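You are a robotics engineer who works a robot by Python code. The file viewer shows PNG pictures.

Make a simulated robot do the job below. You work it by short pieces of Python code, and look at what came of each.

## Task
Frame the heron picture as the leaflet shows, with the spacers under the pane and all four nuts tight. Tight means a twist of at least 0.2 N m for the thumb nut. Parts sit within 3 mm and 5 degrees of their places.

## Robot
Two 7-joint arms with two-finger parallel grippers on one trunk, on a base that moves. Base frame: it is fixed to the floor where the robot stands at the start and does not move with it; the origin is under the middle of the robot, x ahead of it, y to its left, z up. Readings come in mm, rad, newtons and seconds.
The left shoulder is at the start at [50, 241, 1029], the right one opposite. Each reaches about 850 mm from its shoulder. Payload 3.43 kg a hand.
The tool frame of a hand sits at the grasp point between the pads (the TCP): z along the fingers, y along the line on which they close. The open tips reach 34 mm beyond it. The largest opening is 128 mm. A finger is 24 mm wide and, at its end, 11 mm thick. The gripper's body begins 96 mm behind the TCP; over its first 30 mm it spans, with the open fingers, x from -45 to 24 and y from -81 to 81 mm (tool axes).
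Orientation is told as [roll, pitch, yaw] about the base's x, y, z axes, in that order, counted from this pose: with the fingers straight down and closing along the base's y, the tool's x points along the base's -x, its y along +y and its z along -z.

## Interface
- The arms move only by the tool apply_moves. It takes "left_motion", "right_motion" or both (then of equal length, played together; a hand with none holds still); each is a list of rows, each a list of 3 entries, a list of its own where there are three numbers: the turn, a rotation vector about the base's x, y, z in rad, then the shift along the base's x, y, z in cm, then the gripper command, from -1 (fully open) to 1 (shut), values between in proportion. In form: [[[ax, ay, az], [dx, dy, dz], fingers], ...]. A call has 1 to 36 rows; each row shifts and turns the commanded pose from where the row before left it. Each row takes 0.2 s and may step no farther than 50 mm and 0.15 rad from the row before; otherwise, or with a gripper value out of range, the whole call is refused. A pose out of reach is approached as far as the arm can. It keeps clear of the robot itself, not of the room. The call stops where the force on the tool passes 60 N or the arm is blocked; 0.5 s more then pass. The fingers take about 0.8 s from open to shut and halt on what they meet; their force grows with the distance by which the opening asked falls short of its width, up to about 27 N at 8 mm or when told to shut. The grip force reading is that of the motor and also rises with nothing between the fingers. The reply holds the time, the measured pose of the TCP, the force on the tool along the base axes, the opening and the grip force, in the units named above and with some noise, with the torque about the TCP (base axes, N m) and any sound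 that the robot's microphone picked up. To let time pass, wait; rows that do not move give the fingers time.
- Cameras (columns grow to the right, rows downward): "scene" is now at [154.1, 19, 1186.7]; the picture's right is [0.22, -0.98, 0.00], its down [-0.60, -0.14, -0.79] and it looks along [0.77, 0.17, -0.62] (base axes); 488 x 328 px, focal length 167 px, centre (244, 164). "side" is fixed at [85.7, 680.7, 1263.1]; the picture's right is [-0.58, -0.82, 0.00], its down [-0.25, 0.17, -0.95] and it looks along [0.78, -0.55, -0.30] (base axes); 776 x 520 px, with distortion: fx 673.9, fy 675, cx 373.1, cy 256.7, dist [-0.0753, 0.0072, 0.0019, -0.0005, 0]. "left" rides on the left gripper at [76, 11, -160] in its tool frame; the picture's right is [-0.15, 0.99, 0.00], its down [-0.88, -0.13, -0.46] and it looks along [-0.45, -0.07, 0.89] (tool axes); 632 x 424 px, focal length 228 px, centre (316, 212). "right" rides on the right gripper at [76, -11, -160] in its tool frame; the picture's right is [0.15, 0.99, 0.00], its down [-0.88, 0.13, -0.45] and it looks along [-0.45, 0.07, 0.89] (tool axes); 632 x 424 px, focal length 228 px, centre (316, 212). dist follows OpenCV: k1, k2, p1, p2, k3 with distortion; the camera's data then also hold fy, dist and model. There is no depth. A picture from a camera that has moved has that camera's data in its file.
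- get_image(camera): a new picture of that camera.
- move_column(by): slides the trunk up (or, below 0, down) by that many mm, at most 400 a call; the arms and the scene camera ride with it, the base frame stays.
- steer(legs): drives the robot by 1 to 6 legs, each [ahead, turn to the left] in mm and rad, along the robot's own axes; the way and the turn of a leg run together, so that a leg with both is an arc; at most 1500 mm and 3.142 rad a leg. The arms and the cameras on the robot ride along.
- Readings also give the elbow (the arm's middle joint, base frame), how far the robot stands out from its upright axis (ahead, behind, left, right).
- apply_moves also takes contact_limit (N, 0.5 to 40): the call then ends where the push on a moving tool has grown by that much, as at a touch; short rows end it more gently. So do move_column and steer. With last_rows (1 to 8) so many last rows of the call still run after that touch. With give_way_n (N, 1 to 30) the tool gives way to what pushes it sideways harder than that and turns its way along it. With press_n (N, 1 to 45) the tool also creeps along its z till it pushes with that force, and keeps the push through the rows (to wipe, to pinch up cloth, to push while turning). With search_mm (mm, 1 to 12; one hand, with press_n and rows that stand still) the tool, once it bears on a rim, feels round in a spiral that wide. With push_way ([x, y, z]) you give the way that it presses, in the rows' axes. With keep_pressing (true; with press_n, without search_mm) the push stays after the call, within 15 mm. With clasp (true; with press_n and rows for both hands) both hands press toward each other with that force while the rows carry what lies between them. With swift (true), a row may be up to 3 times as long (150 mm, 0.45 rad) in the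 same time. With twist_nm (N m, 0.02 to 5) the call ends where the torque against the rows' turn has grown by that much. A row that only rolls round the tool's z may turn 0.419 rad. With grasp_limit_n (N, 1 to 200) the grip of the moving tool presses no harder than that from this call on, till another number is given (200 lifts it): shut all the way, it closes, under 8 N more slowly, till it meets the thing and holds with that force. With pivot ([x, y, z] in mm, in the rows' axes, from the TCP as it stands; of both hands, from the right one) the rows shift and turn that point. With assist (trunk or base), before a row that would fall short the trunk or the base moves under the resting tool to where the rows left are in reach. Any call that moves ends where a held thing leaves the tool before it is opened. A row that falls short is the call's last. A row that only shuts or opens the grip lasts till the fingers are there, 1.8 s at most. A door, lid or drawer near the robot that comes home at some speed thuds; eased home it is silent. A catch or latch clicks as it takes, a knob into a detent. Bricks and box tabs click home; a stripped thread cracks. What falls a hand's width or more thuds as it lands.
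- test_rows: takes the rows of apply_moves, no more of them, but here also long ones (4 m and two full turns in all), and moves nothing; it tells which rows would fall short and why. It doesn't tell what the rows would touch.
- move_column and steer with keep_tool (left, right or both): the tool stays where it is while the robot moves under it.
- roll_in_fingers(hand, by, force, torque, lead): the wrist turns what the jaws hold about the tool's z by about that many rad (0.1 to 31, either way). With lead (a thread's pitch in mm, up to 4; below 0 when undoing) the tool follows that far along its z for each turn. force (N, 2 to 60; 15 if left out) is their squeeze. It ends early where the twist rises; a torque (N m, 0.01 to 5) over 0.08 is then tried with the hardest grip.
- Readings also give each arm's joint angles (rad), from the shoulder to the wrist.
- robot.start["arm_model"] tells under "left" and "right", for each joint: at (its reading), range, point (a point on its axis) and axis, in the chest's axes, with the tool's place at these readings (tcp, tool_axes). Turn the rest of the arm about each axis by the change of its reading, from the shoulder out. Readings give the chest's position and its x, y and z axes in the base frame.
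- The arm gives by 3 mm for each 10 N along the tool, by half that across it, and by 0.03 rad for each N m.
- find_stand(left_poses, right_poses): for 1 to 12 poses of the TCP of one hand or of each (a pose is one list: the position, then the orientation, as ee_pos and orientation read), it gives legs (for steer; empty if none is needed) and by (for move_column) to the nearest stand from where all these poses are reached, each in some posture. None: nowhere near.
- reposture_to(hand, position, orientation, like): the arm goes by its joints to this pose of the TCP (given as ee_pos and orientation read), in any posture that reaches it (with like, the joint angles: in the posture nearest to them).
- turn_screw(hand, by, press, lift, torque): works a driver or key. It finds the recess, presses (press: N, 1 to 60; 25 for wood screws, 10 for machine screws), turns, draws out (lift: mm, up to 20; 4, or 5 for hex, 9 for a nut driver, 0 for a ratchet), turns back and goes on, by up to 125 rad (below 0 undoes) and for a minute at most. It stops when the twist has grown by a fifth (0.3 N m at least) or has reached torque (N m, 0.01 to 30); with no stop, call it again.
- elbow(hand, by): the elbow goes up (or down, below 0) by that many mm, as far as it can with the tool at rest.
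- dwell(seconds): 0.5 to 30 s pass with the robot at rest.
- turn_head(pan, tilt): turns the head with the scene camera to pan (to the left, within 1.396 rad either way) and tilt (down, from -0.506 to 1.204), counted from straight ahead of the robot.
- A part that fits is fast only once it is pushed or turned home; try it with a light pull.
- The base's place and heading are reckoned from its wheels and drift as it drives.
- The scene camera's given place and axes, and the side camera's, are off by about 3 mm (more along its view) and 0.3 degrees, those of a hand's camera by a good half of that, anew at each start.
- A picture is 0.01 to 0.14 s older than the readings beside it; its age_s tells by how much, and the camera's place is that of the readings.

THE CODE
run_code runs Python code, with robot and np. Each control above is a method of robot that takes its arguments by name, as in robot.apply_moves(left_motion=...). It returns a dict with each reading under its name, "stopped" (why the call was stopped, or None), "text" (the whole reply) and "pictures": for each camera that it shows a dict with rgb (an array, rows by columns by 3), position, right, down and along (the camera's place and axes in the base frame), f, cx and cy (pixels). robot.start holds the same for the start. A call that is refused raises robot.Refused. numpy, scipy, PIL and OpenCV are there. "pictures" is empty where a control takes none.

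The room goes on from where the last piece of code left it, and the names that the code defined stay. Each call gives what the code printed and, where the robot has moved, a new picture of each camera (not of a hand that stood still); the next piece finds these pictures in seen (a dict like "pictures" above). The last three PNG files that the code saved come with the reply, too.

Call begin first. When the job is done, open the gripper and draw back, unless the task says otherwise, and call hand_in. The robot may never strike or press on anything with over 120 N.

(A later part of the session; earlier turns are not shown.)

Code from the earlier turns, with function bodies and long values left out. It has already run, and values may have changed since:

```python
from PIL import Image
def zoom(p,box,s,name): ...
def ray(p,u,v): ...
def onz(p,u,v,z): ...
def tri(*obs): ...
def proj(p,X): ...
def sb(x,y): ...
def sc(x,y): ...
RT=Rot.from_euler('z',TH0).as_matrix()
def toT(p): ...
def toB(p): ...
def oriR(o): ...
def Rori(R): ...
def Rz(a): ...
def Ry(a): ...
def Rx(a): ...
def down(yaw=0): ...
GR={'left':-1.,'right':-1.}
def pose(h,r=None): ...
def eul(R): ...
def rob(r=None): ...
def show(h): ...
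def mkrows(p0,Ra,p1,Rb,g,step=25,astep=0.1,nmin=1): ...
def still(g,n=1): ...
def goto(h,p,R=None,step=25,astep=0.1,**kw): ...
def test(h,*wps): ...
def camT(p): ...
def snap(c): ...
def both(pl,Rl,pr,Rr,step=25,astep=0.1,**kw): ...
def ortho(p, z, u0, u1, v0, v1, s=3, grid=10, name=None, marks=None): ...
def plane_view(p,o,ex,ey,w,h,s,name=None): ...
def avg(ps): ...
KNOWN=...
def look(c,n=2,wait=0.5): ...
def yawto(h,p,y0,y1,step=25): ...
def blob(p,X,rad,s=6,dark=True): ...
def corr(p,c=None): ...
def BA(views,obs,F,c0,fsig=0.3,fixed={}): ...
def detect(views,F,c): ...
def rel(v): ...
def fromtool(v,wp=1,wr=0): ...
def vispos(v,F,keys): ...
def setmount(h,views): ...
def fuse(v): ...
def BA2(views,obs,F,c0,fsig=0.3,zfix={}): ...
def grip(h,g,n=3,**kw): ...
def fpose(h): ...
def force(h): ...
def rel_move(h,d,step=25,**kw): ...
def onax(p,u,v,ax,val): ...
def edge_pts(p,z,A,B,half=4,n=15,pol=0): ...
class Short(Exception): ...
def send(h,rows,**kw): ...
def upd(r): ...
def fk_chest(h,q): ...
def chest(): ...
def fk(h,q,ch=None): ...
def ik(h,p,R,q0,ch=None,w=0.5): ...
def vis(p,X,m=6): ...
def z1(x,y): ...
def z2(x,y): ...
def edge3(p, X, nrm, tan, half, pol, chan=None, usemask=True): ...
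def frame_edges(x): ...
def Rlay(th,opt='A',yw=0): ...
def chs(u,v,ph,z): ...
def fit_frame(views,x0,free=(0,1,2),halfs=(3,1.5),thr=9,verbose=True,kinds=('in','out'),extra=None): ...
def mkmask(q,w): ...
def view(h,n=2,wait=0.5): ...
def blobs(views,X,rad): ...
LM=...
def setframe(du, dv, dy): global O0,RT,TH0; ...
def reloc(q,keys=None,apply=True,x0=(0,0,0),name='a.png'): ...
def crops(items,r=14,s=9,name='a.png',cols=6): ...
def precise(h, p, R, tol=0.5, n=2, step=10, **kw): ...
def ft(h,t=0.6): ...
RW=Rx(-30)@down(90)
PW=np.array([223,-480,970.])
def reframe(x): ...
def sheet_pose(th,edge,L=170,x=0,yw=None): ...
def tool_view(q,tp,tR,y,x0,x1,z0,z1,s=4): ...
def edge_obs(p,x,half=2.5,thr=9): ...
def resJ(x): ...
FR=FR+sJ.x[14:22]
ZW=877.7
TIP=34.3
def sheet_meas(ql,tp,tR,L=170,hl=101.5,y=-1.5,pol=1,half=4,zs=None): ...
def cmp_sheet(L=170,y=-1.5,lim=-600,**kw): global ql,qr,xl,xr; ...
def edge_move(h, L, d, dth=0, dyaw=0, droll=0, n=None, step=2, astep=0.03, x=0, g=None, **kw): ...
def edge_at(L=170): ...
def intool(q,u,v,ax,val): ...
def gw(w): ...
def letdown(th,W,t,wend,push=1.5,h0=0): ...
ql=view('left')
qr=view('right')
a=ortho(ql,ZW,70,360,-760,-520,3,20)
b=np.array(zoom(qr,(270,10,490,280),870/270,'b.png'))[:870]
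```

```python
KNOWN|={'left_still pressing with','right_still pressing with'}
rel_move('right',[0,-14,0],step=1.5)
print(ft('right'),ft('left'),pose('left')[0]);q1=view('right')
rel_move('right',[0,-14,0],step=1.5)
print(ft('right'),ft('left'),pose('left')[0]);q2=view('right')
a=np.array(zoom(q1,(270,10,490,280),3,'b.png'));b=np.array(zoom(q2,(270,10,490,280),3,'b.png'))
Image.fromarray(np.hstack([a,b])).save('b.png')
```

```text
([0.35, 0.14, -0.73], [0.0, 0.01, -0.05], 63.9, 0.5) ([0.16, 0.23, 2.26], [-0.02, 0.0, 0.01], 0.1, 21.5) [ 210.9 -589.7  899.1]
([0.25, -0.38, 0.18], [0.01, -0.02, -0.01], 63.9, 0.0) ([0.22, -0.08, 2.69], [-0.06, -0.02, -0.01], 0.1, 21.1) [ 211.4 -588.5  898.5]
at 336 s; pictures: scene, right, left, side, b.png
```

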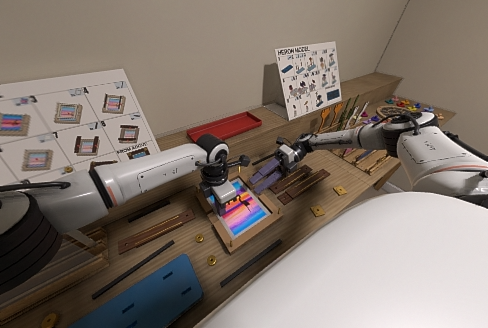

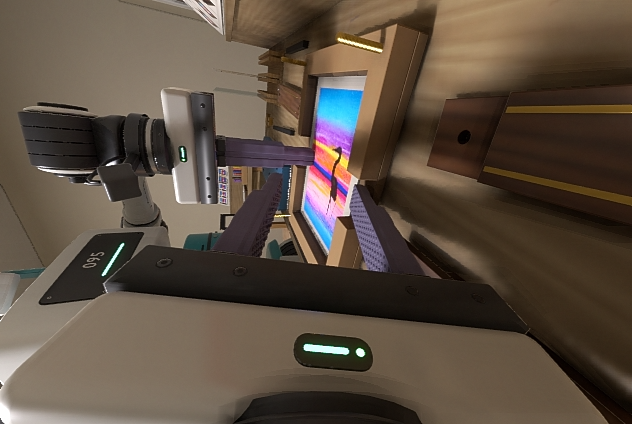

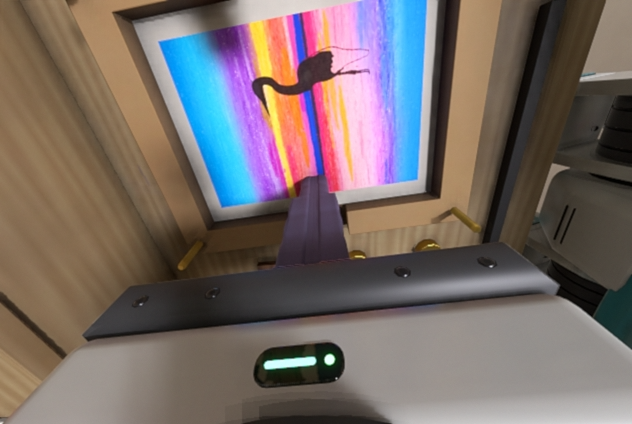

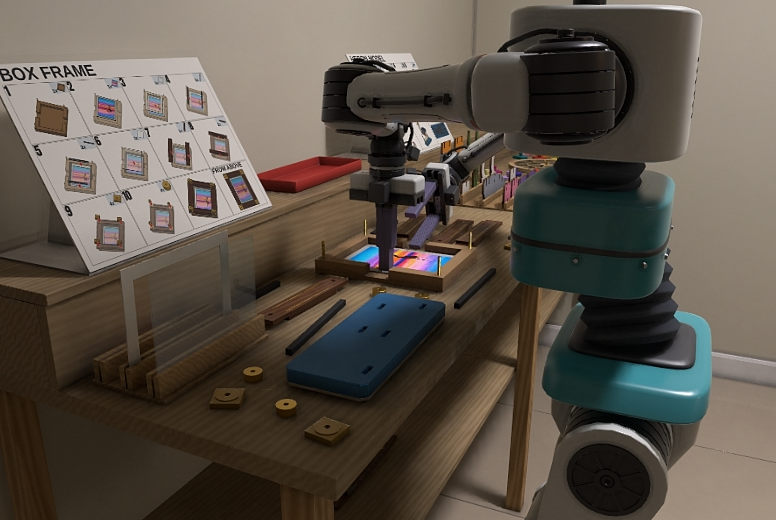

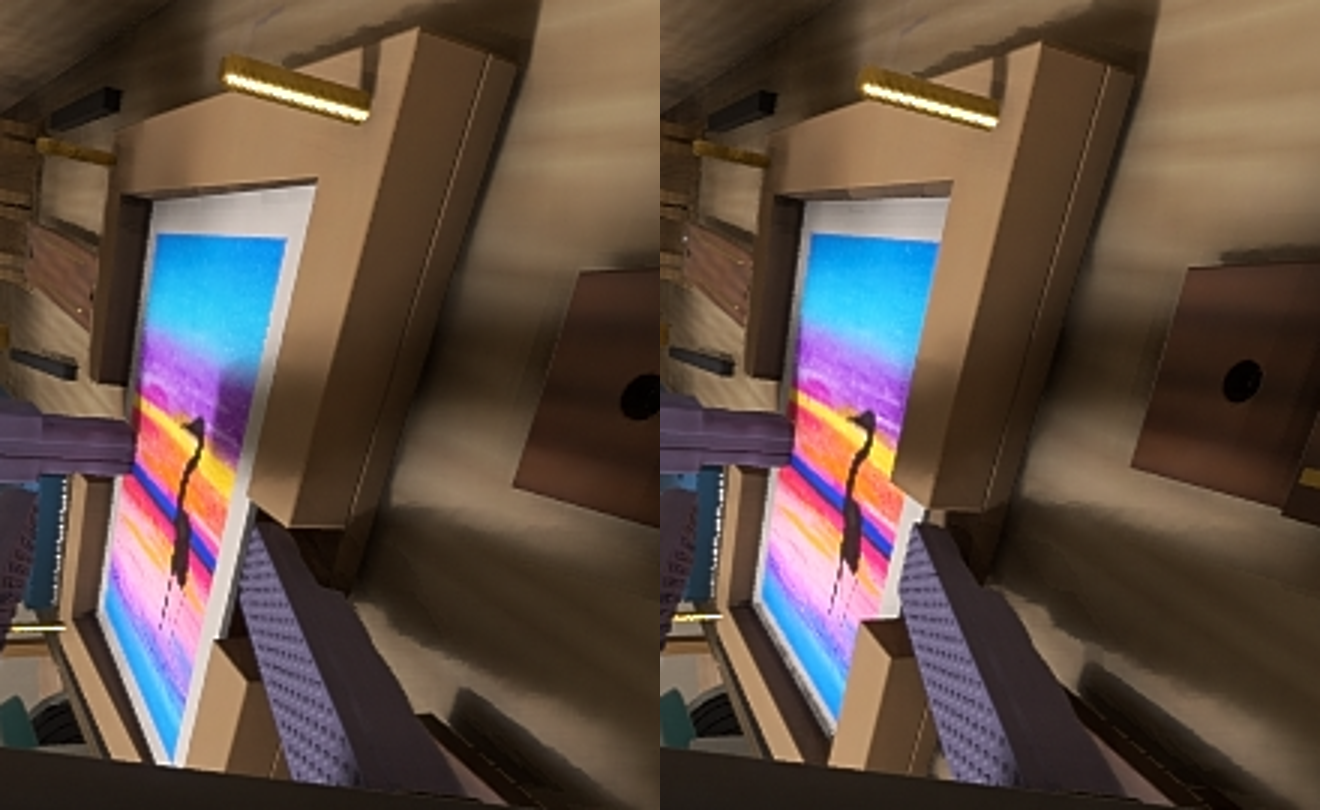

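```python
def after_lay():
    rel_move('left',[0,0,70],step=12)
    rel_move('right',[0,-25,8],step=6);rel_move('right',[0,0,70],step=12)
    goto('left',[170,-400,1100],down(50),step=20)
    goto('left',[120,-220,1150],down(0),step=25)
    goto('right',[200,-720,1060],down(-180),step=20,astep=0.09)
after_lay()
grip('right',-1,1)
goto('right',[160,-645,1020],down(-180))
q=view('right');x=fit_frame([q],FR)
ortho(q,863,70,360,-790,-500,3,20,'a.png');
robot.turn_head(pan=0,tilt=0.7);
```

```text
frame [212.01, -647.23, 0.39] n 58 med 0.22 sd [0.11, 0.12, 0.06]
at 353 s; pictures: scene, right, left, side, a.png
```

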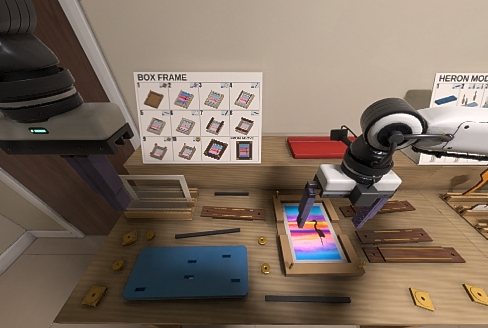

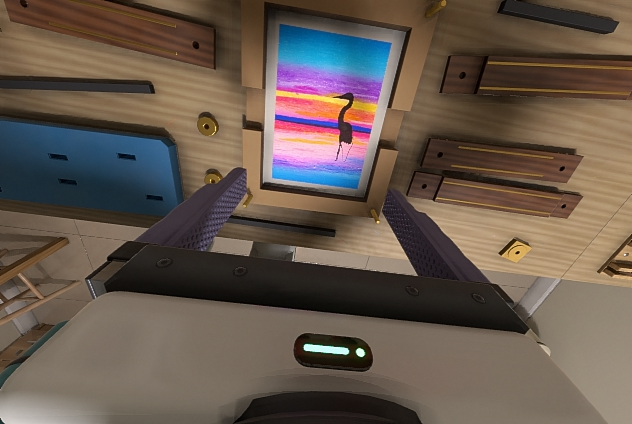

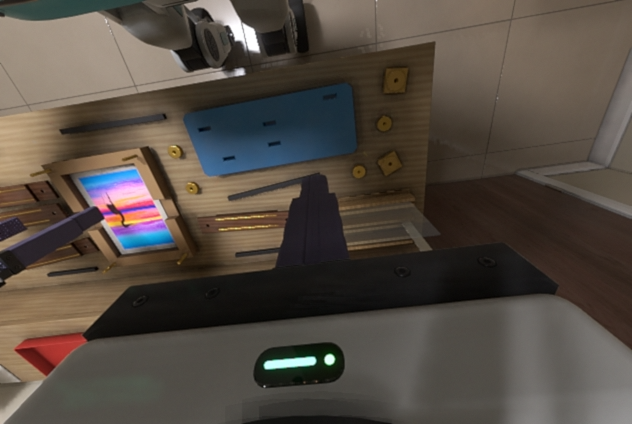

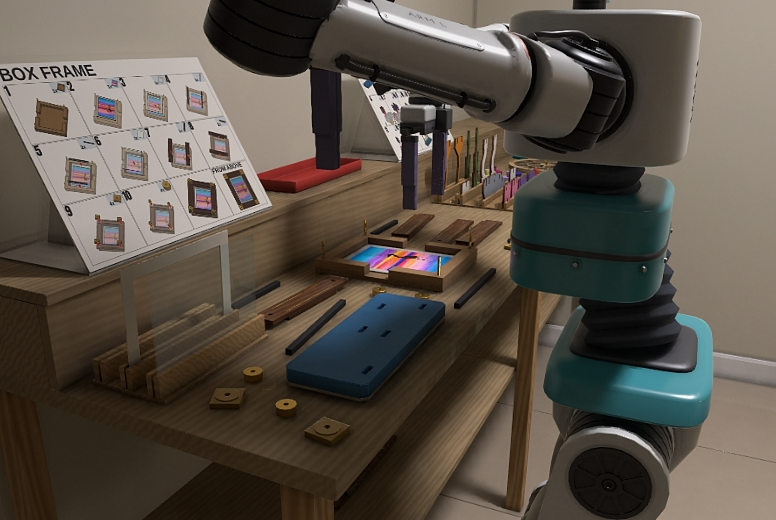

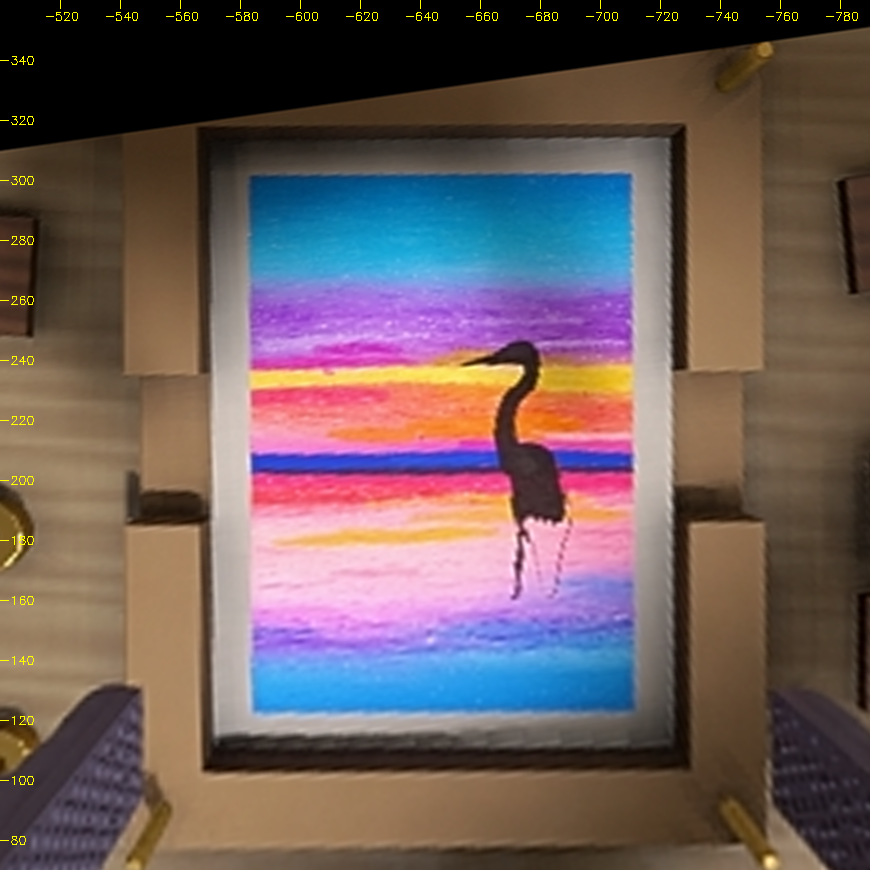

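```python
reframe(x)
LM.pop('tri')
def to_rack():
    goto('right',[140,-690,1110],down(-110),step=20)
    goto('right',[110,-650,1110],down(-45),step=20)
    grip('right',0.65,1)
    goto('left',[100,-200,1150],down(0))
    upd(robot.steer(legs=[[0,float(np.radians(46-rob()[2]))]]));print(rob())
    goto('right',[215,-520,1030],down(0))
    q=view('right');x=reloc(q,apply=False,name=None)
    x0=FR.copy();x0[:2]=(Rz(x[2])@np.r_[FR[:2],0])[:2]+x[:2];x0[2]+=x[2];xf=fit_frame([q],x0);print('from blobs',x0[:3])
    setframe(*x)
to_rack()
goto('right',[200,-400,1110],down(-30))
goto('right',[320,-150,1090],down(0));SV=[view('right')]
goto('right',[307,-149,1075],down(-90));SV.append(view('right'));show('right')
crops([(v,X,n) for X,n in(([307,-249.5,1010],'mr'),([308,-45.5,1010],'ml')) for v in SV],cols=4)
```

```text
[-211.2 -439.3   46.8]
reloc shift [-1.01, 5.67, 0.81] {'N1': 0.4, 'N2': 0.2, 'B1': 0.4, 'B2': 0.1, 'B3': 0.3, 'B4': 0.4}
frame [215.22, -638.39, 1.38] n 27 med 0.1 sd [0.14, 0.09, 0.07]
from blobs [ 215.1 -638.4    1.3]
right p [ 304.8 -147.7 1075. ] e [  0.1  -0.2 -89.9] F [ 0.9 -0.3  0. ] T [0.01, -0.02, -0.01] open 22.7 gf 0.0 q [1.812, 0.442, -1.669, 1.169, -1.374, 1.665, -0.04] elb [ 272.6 -444.5 1279.2]
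at 376 s; pictures: scene, right, left, side, a.png
```

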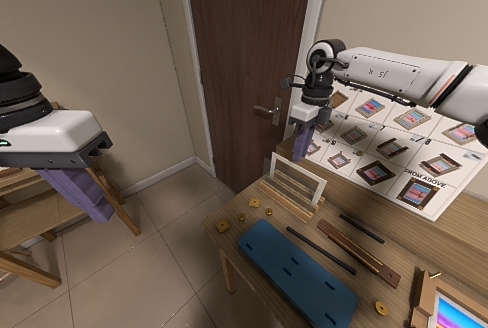

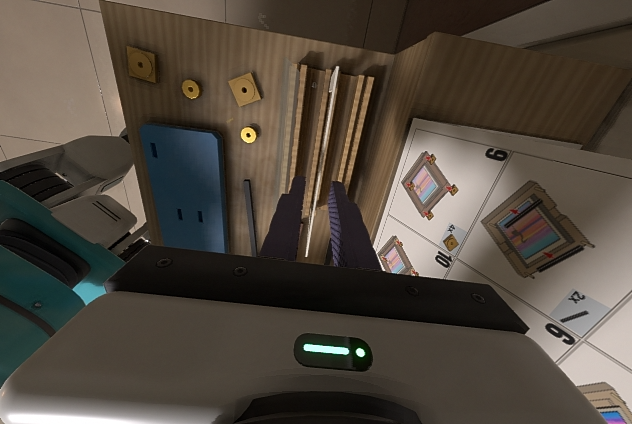

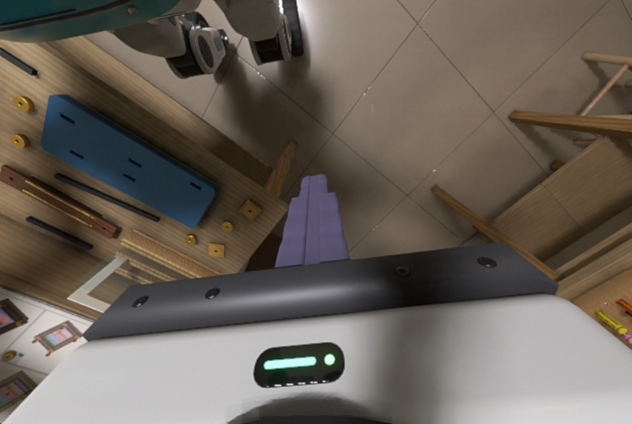

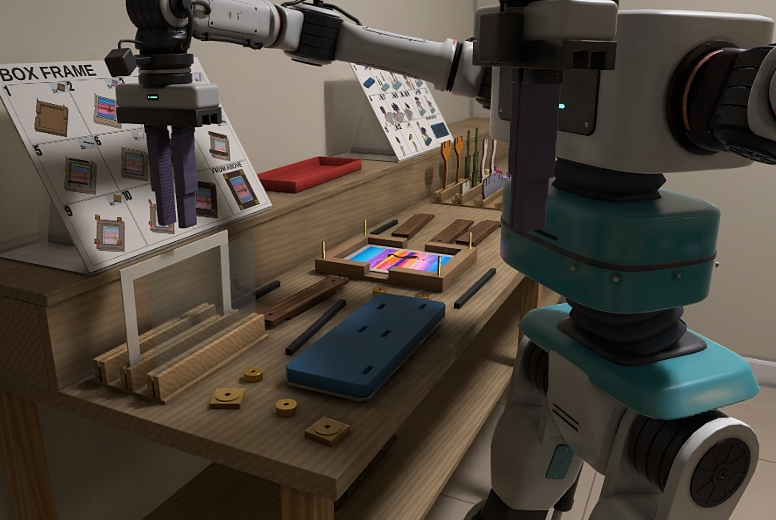

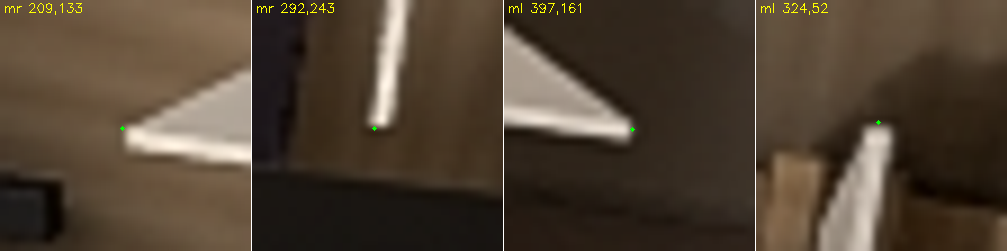

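```python
a,e1=tri((SV[0],209+125/9,133+137/9),(SV[1],292+129/9,243+126/9));b,e2=tri((SV[0],397+128/9,161+129/9),(SV[1],324+121/9,52+126/9))
print(a,b,e1,e2);c=(a+b)/2;yw=np.degrees(np.arctan2(-(b[0]-a[0]),b[1]-a[1]));print(c,yw,np.linalg.norm(a-b))
def take_sheet(c,yw,ov=15,ztop=1009.3):
    zg=ztop-ov+TIP
    p,R=precise('right',np.array([c[0],c[1],1052]),down(-90+yw));print(p)
    rel_move('right',np.array([c[0],c[1],zg])-p,step=6,contact_limit=3)
    print(fpose('right')[0],ft('right'))
    grip('right',1,2)
    print(fpose('right')[0],ft('right'))
take_sheet(c,yw)
```

```text
[ 308.  -249.4 1009.6] [ 307.9  -45.8 1010.4] [0.13, 0.13] [0.01, 0.01]
[ 307.9 -147.6 1010. ] 0.01682156286685454 203.57789639316934
[ 307.7 -147.3 1051.1]
[ 308.5 -147.8 1029.2] ([0.13, 0.13, -0.04], [-0.01, -0.04, 0.01], 22.7, 0.1)
[ 308.9 -147.3 1029.6] ([1.18, -0.27, -0.01], [-0.04, -0.11, 0.1], 1.0, 26.8)
at 383 s; pictures: scene, right, side
```

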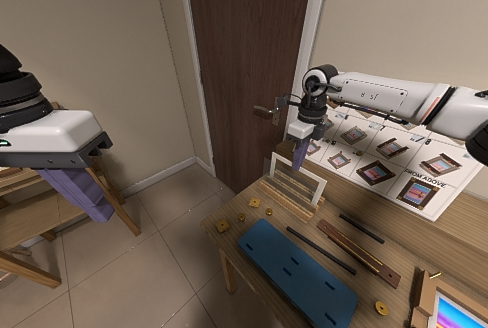

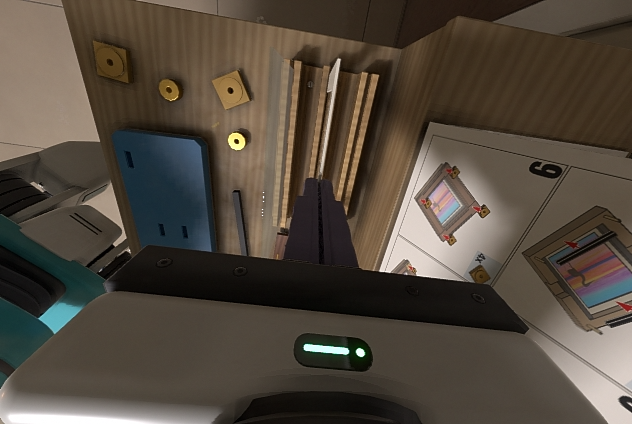

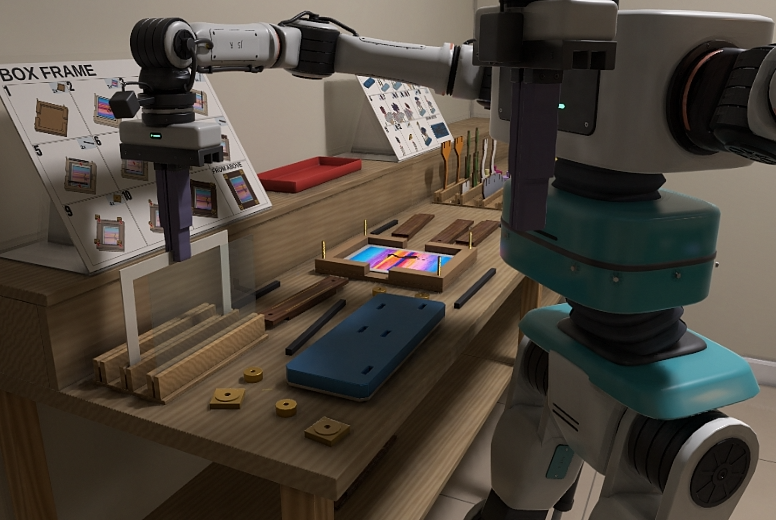

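```python
rel_move('right',[0.7,0,0]);print(ft('right'))
rel_move('right',[0,0,60],step=5,contact_limit=5)
print(ft('right'));show('right')
assert pose('right')[0][2]>1085
def to_frame(L):
    rel_move('right',[10,-245,0],step=15)
    goto('right',[245,-410,1138],down(-90),step=15)
    upd(robot.steer(legs=[[0,float(np.radians(-rob()[2]))]]));print(rob())
    goto('right',[212,-660,1138],down(-180),step=15,astep=0.08)
    p,R=sheet_pose(45,[212.5,-600,945],L);goto('right',p,R,step=15,astep=0.06)
    grip('left',-1,1)
    goto('left',[190,-400,1100],down(60),step=20)
    goto('left',PW+[0,30,40],RW,step=15,astep=0.08)
    goto('left',PW,RW,step=15)
to_frame(173)
ql=view('left');qr=view('right')
a=ortho(ql,ZW,70,360,-770,-470,2.5,20);b=ortho(qr,ZW,70,360,-770,-470,2.5,20)
Image.fromarray(np.hstack([a,b])).save('a.png')
```

```text
([0.8, -0.11, 0.29], [0.04, -0.14, 0.07], 1.0, 27.0)
([0.16, 0.18, -0.25], [0.02, -0.01, 0.0], 1.0, 26.9)
right p [ 308.4 -148.5 1088.4] e [  0.4   0.2 -90.2] F [-0.4 -0.7 -0.7] T [0.02, -0.01, 0.0] open 1.0 gf 26.9 q [1.827, 0.442, -1.651, 1.157, -1.377, 1.686, -0.04] elb [ 270.6 -444.5 1284.2]
[-209.5 -438.7   -1.7]
at 410 s; pictures: scene, right, left, side, a.png
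```

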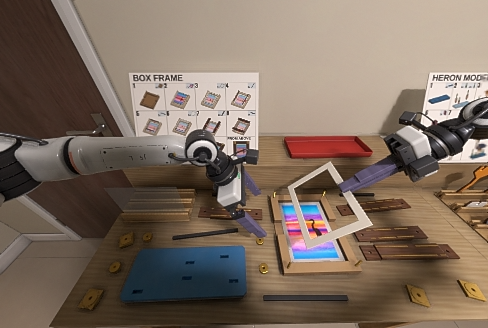

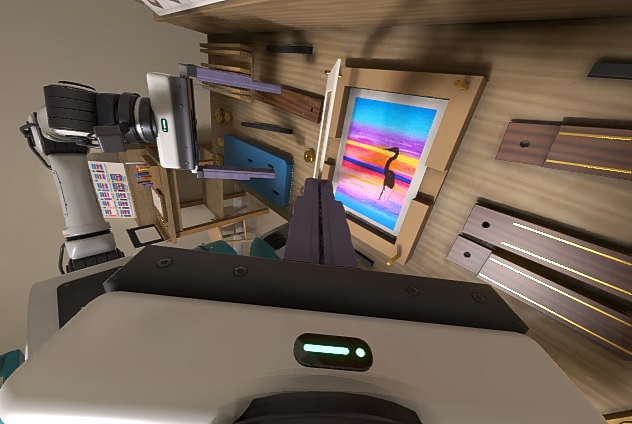

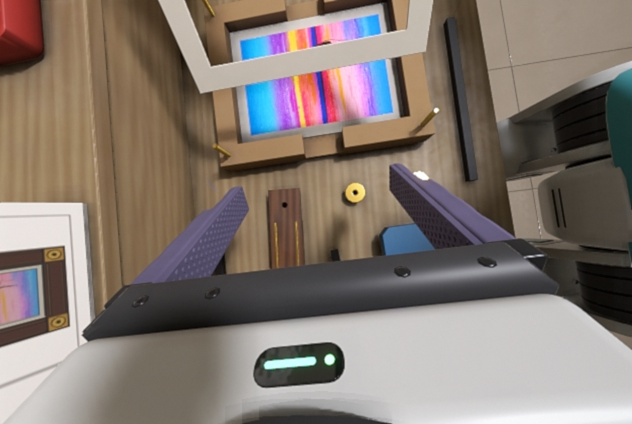

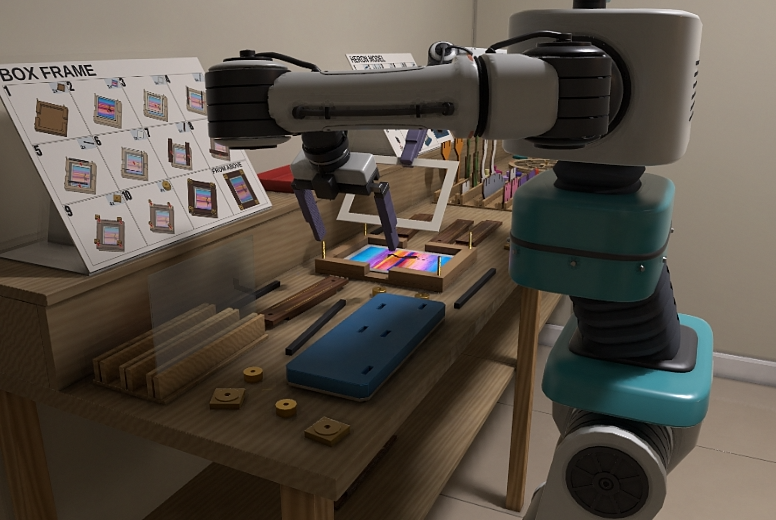

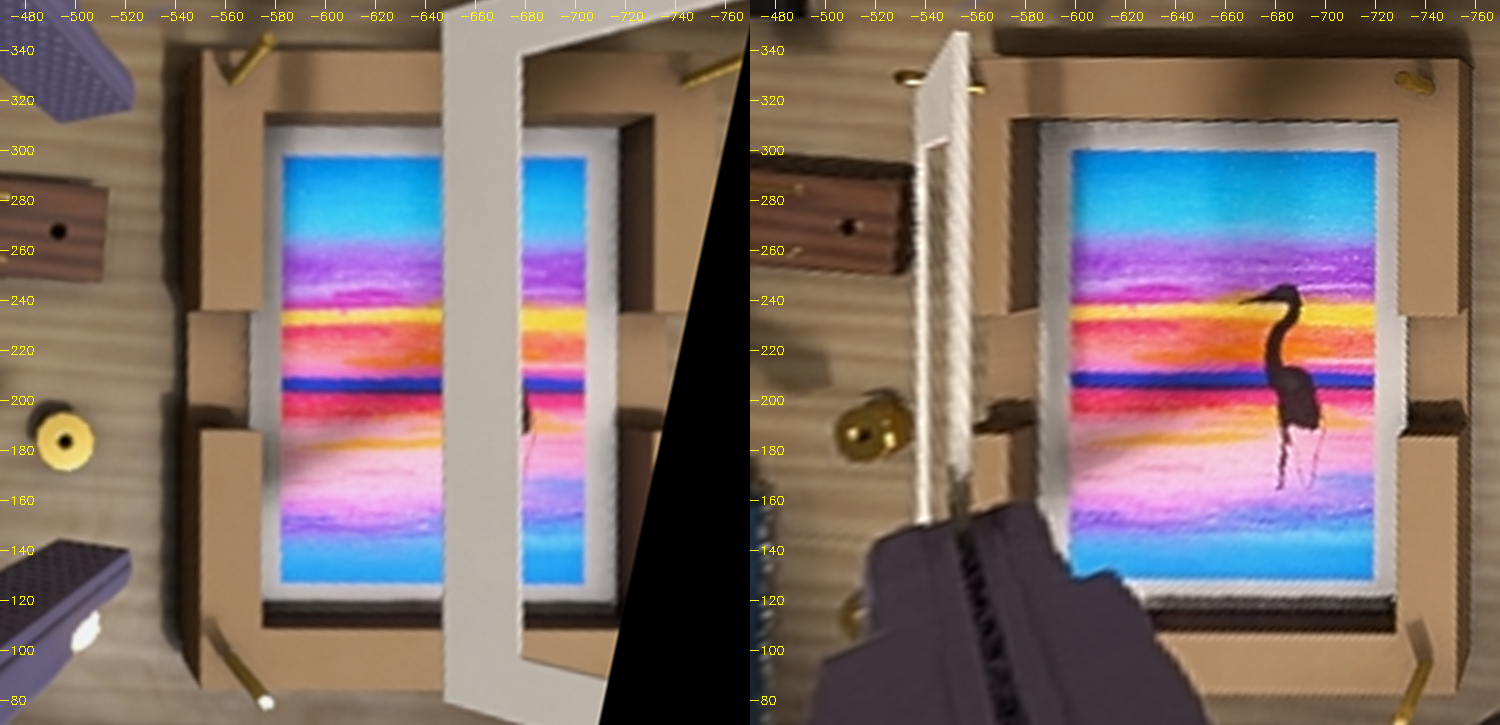

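```python
x0=FR.copy();x0[:3]=[211,-652.5,-0.3]
xl=fit_frame([ql],x0,extra=lambda p,X:X[1]>-640 or X[1]<-690)
x0[:3]=[210,-651,-0.3];xr=fit_frame([qr],x0)
x=xl.copy();x[:3]=(xl[:3]*2+xr[:3])/3;reframe(x)
LS=173
p,R=sheet_pose(45,[212.5,-583,884],LS)
print(precise('right',p,R,step=8)[0]-p)
loc=cmp_sheet(LS,y=-1,lim=-590)
a=ortho(ql,ZW,70,360,-760,-520,3,20);Image.fromarray(a).save('a.png');print(edge_at(LS))
```

```text
frame [211.54, -652.55, -0.28] n 36 med 0.15 sd [0.18, 0.09, 0.07]
frame [209.86, -651.2, -0.25] n 33 med 0.1 sd [0.11, 0.09, 0.07]
[0.2 1.2 0.5]
frame [212.47, -644.17, 0.61] n 26 med 0.07 sd [0.12, 0.08, 0.06]
frame [213.06, -645.86, 0.47] n 16 med 0.02 sd [0.66, 0.08, 0.07]
{'x+': [101.2, 0.05, 12.0], 'x-': [-102.94, -0.1, 12.0], 'far': [172.2, -0.36, 20.0]}
corners in frame coords [array([102.5,  63.9, 886.3]), array([-101.7,   64.9,  885.5])] centre a 0.41 len 204.13
(array([ 213.8, -581.6,  884.7]), array([ -45.1,    0.2, -179.8]))
at 416 s; pictures: scene, right, side, a.png
```

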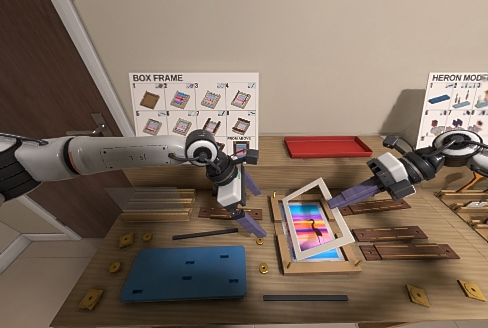

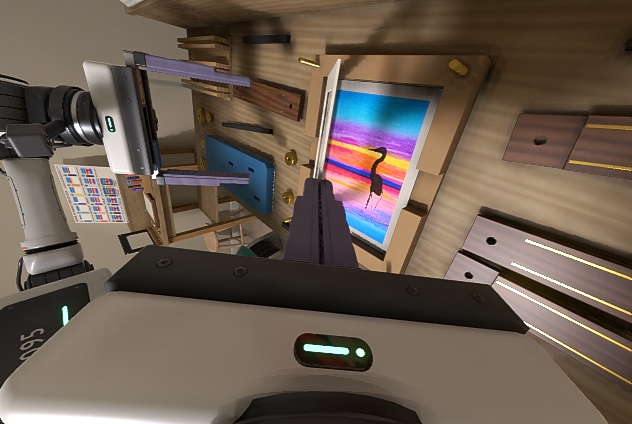

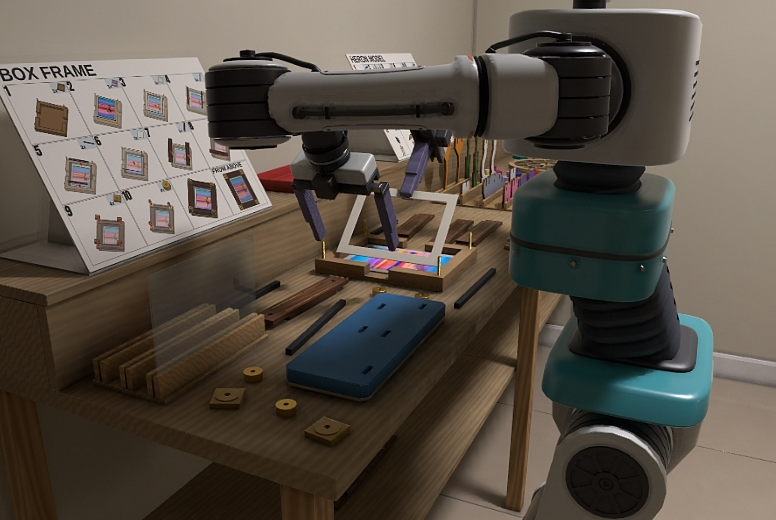

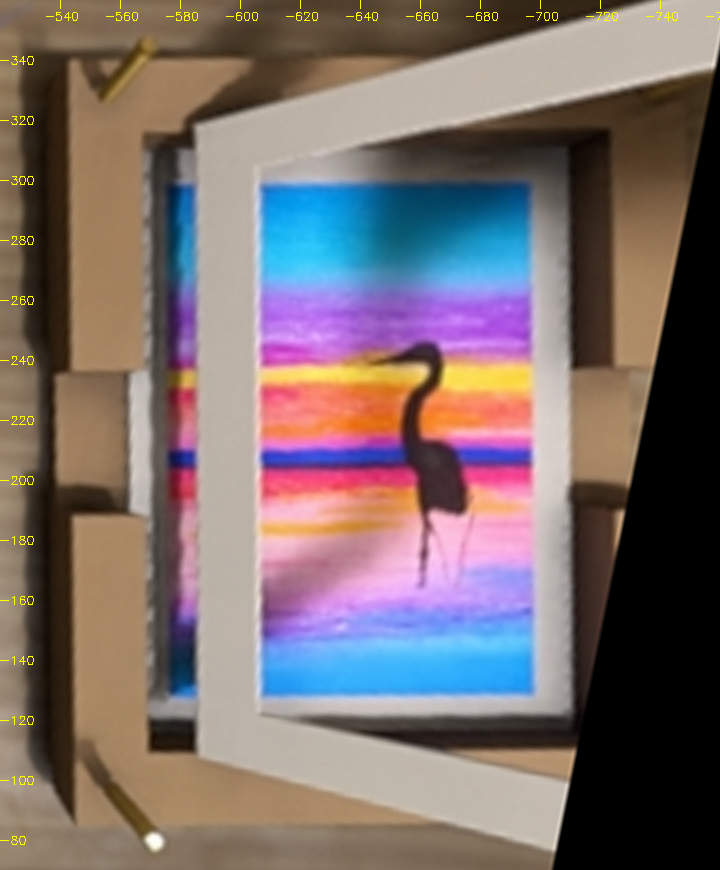

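```python
LS=172.3
edge_move('right',LS,[-0.45,0,-2],droll=0.15,dyaw=0.2)
r=edge_move('right',LS,[0,0,-14],step=1,contact_limit=1.3)
print(edge_at(LS),ft('right'))
assert not r['stopped']
loc=cmp_sheet(LS,y=-1,lim=-590,zs=np.arange(100,140,5))
r=edge_move('right',LS,[-(loc[0][0]+loc[1][0])/4,5,0],dth=26,astep=0.02,contact_limit=2)
print(edge_at(LS),ft('right'))
loc=cmp_sheet(LS,y=-1,lim=-580,zs=np.arange(50,100,5))
a=ortho(ql,ZW,70,360,-760,-520,3,20);Image.fromarray(a).save('a.png')
```

```text
(array([ 211.9, -582.8,  868.8]), array([ -45.1,   -0.2, -179.4])) ([0.06, 0.02, 0.02], [-0.06, -0.05, 0.01], 1.0, 27.3)
frame [210.57, -644.7, 0.54] n 23 med 0.05 sd [0.13, 0.09, 0.06]
frame [212.98, -645.85, 0.46] n 18 med 0.04 sd [0.5, 0.08, 0.07]
{'x+': [103.69, 0.45, 8.0], 'x-': [-101.09, -0.07, 8.0], 'far': [172.7, 0.06, 20.0]}
corners in frame coords [array([103.1,  64.1, 868.8]), array([-101.7,   63.8,  869.6])] centre a 0.7 len 204.78
(array([ 211.9, -577.5,  868.7]), array([ -70.9,   -0.1, -179.8])) ([0.05, -0.14, -0.43], [0.0, 0.0, -0.02], 1.0, 27.5)
frame [211.26, -643.27, 0.94] n 19 med 0.11 sd [0.18, 0.18, 0.12]
frame [213.05, -645.85, 0.47] n 16 med 0.02 sd [1.49, 0.09, 0.07]
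{'x+': [103.26, 0.33, 10.0], 'x-': [-101.83, 0.0, 7.0], 'far': [172.9, 0.07, 20.0]}
corners in frame coords [array([102.6,  68.7, 869.1]), array([-102.4,   69.6,  869.6])] centre a 0.1 len 205.09
at 429 s; pictures: scene, right, side, a.png
```

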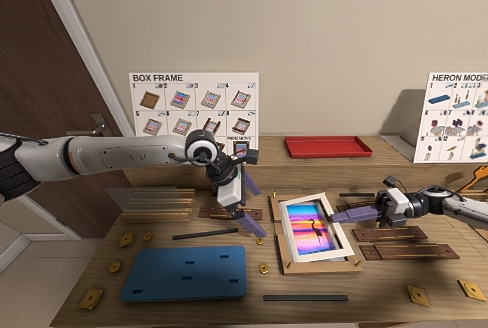

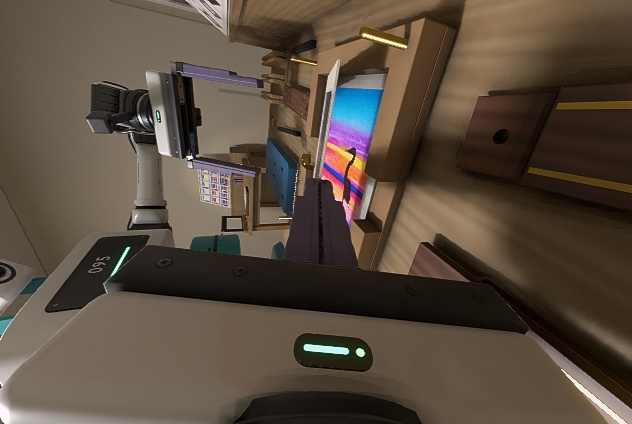

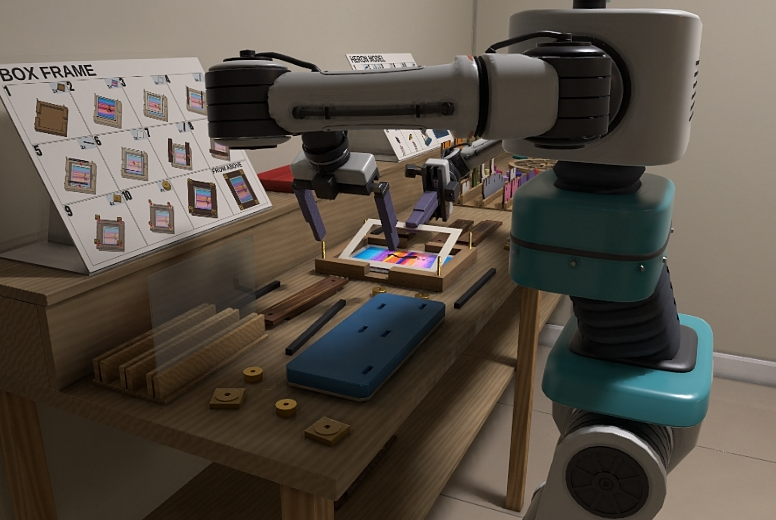

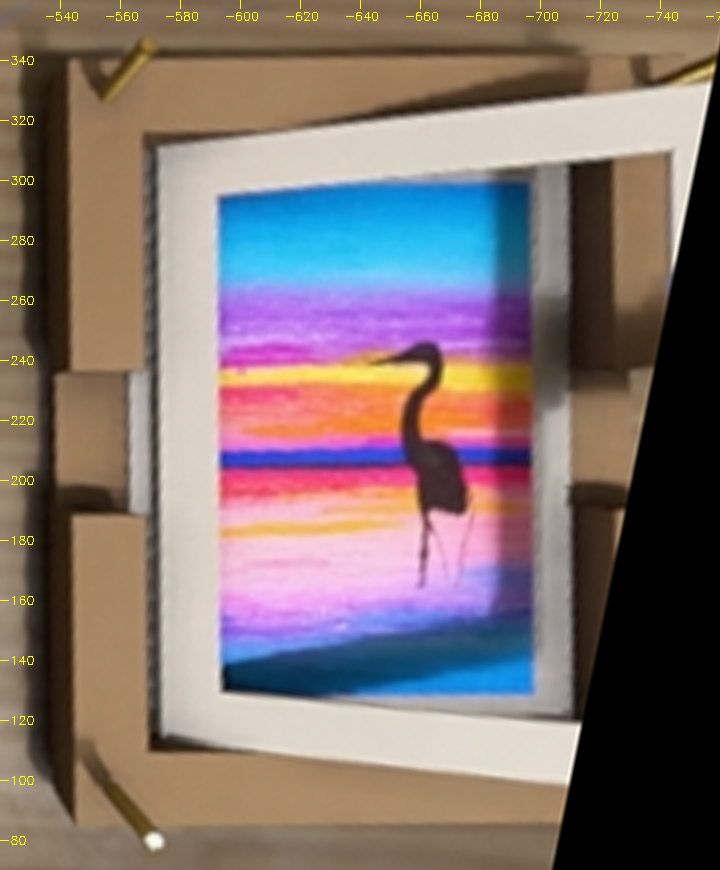

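```python
edge_move('right',LS,[0,11,0],step=0.5,contact_limit=1.0)
print(edge_at(LS),ft('right'))
edge_move('right',LS,[0,-1.3,0])
edge_move('right',LS,[0,0,-6],step=0.5,contact_limit=0.8)
e=edge_at(LS);print(e,ft('right'))
assert e[0][2]<866.5 and e[0][1]>-573
letdown(19,154,2,64)
rel_move('right',[0,0,-7],step=0.5,contact_limit=1.2)
print(edge_at(LS),ft('right'))
rel_move('right',[0,0,0.8])
ql=view('left');qr=view('right');a=ortho(ql,ZW,70,360,-760,-520,3,20)
b=np.array(zoom(qr,(270,10,490,280),870/270,'b.png'))[:870]
Image.fromarray(np.hstack([a,b[:a.shape[0]]])).save('b.png')
```

```text
>> stopped in row 22 (right hand): the force on the tool changed by as much as was asked; the commanded pose now lies on the row's line, as far along as the tool got
(array([ 211.8, -568.6,  868.9]), array([ -70.8,   -0.2, -179.8])) ([0.03, 0.19, -0.34], [-0.0, -0.01, 0.0], 1.0, 27.5)
>> stopped in row 12 (right hand): the force on the tool changed by as much as was asked; the commanded pose now lies on the row's line, as far along as the tool got
(array([ 212.4, -569. ,  864.2]), array([ -71. ,    0. , -179.8])) ([-0.24, 0.08, 0.33], [0.05, -0.02, 0.0], 1.0, 27.2)
shift 4.617217811304114
>> stopped in row 13 (right hand): the force on the tool changed by as much as was asked; the commanded pose now lies on the row's line, as far along as the tool got
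(array([ 212.8, -565. ,  860. ]), array([ -71. ,   -0. , -179.7])) ([-0.17, 0.09, 0.65], [0.04, -0.0, -0.02], 63.9, 0.1)
at 451 s; pictures: scene, right, side, b.png
```

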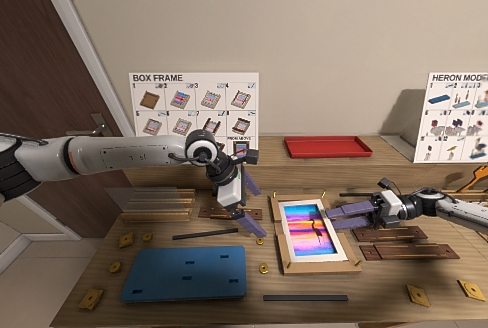

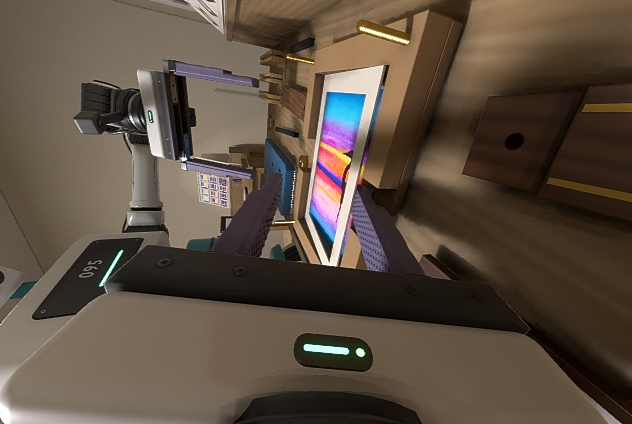

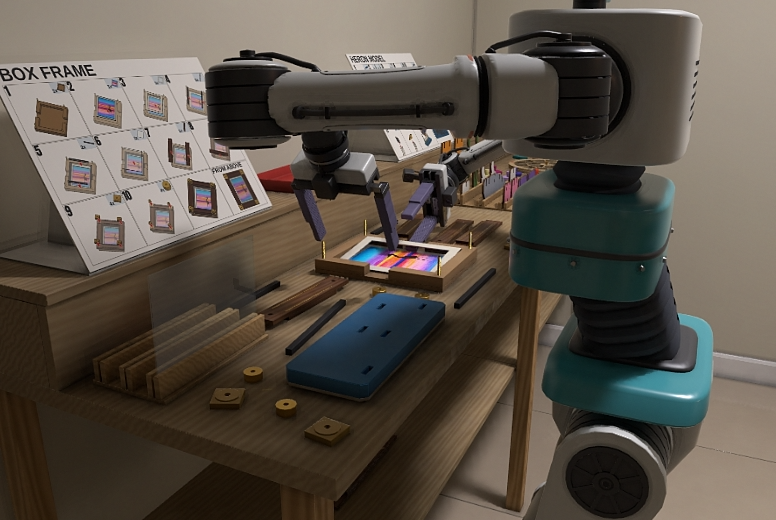

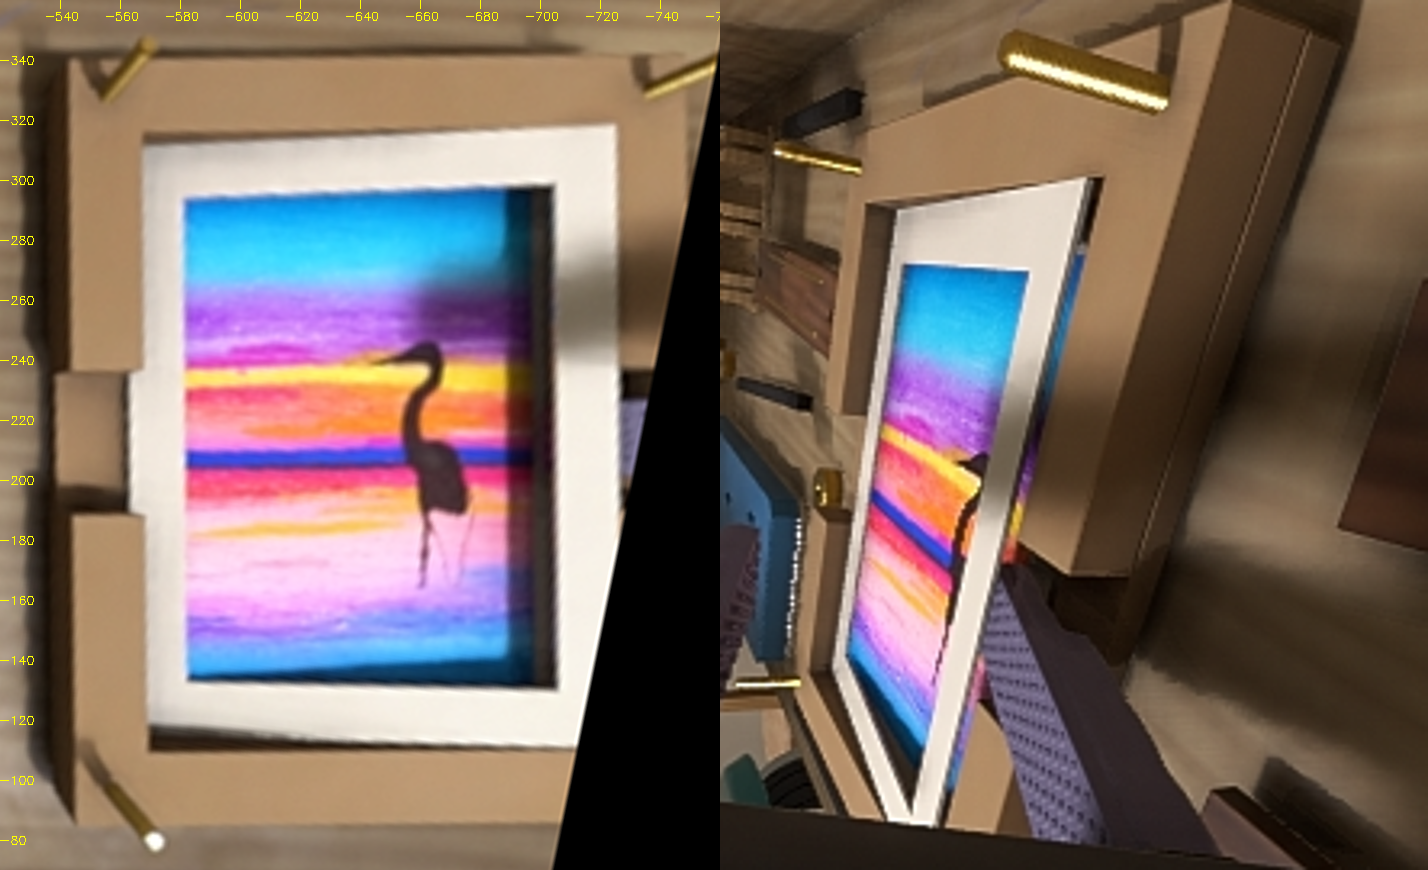

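```python
def hold_left(v,zc,f=3):
    grip('left',1,1)
    goto('left',[213,-540,990],down(90.5),step=15,astep=0.08)
    goto('left',[213,v,945],down(90.5),step=10)
    print(precise('left',np.array([213,v,zc+TIP+6]),down(90.5),step=8)[0])
    r=rel_move('left',[0,0,-12],step=0.7,contact_limit=1.5)
    print(fpose('left')[0],ft('left'))
    r=send('left',still(1,5),press_n=f,keep_pressing=True)
    print(pose('left')[0],ft('left'),ft('right'))
hold_left(-572,867)
rel_move('right',[0,-28,0],step=1.5)
print(ft('right'),ft('left'),pose('left')[0]);q2=view('right')
zoom(q2,(270,10,490,280),3,'b.png');
```

```text
[ 214.1 -571.9  907.2]
>> stopped in row 9 (left hand): the force on the tool changed by as much as was asked; the commanded pose now lies on the row's line, as far along as the tool got
[ 210.9 -571.8  901.4] ([-0.01, -0.0, 0.0], [0.03, -0.01, -0.01], 0.0, 21.4)
[ 210.5 -572.2  901.4] ([-0.19, 0.53, 3.14], [-0.01, 0.0, -0.03], 0.0, 21.3) ([-0.23, -0.18, -0.45], [0.0, 0.02, 0.01], 64.3, 0.2)
([0.12, 0.06, 0.09], [0.01, -0.03, -0.02], 64.3, 0.1) ([0.38, 0.4, 2.31], [-0.0, -0.02, -0.02], 0.0, 20.9) [ 210.1 -571.7  901. ]
at 470 s; pictures: scene, right, left, side, b.png
```

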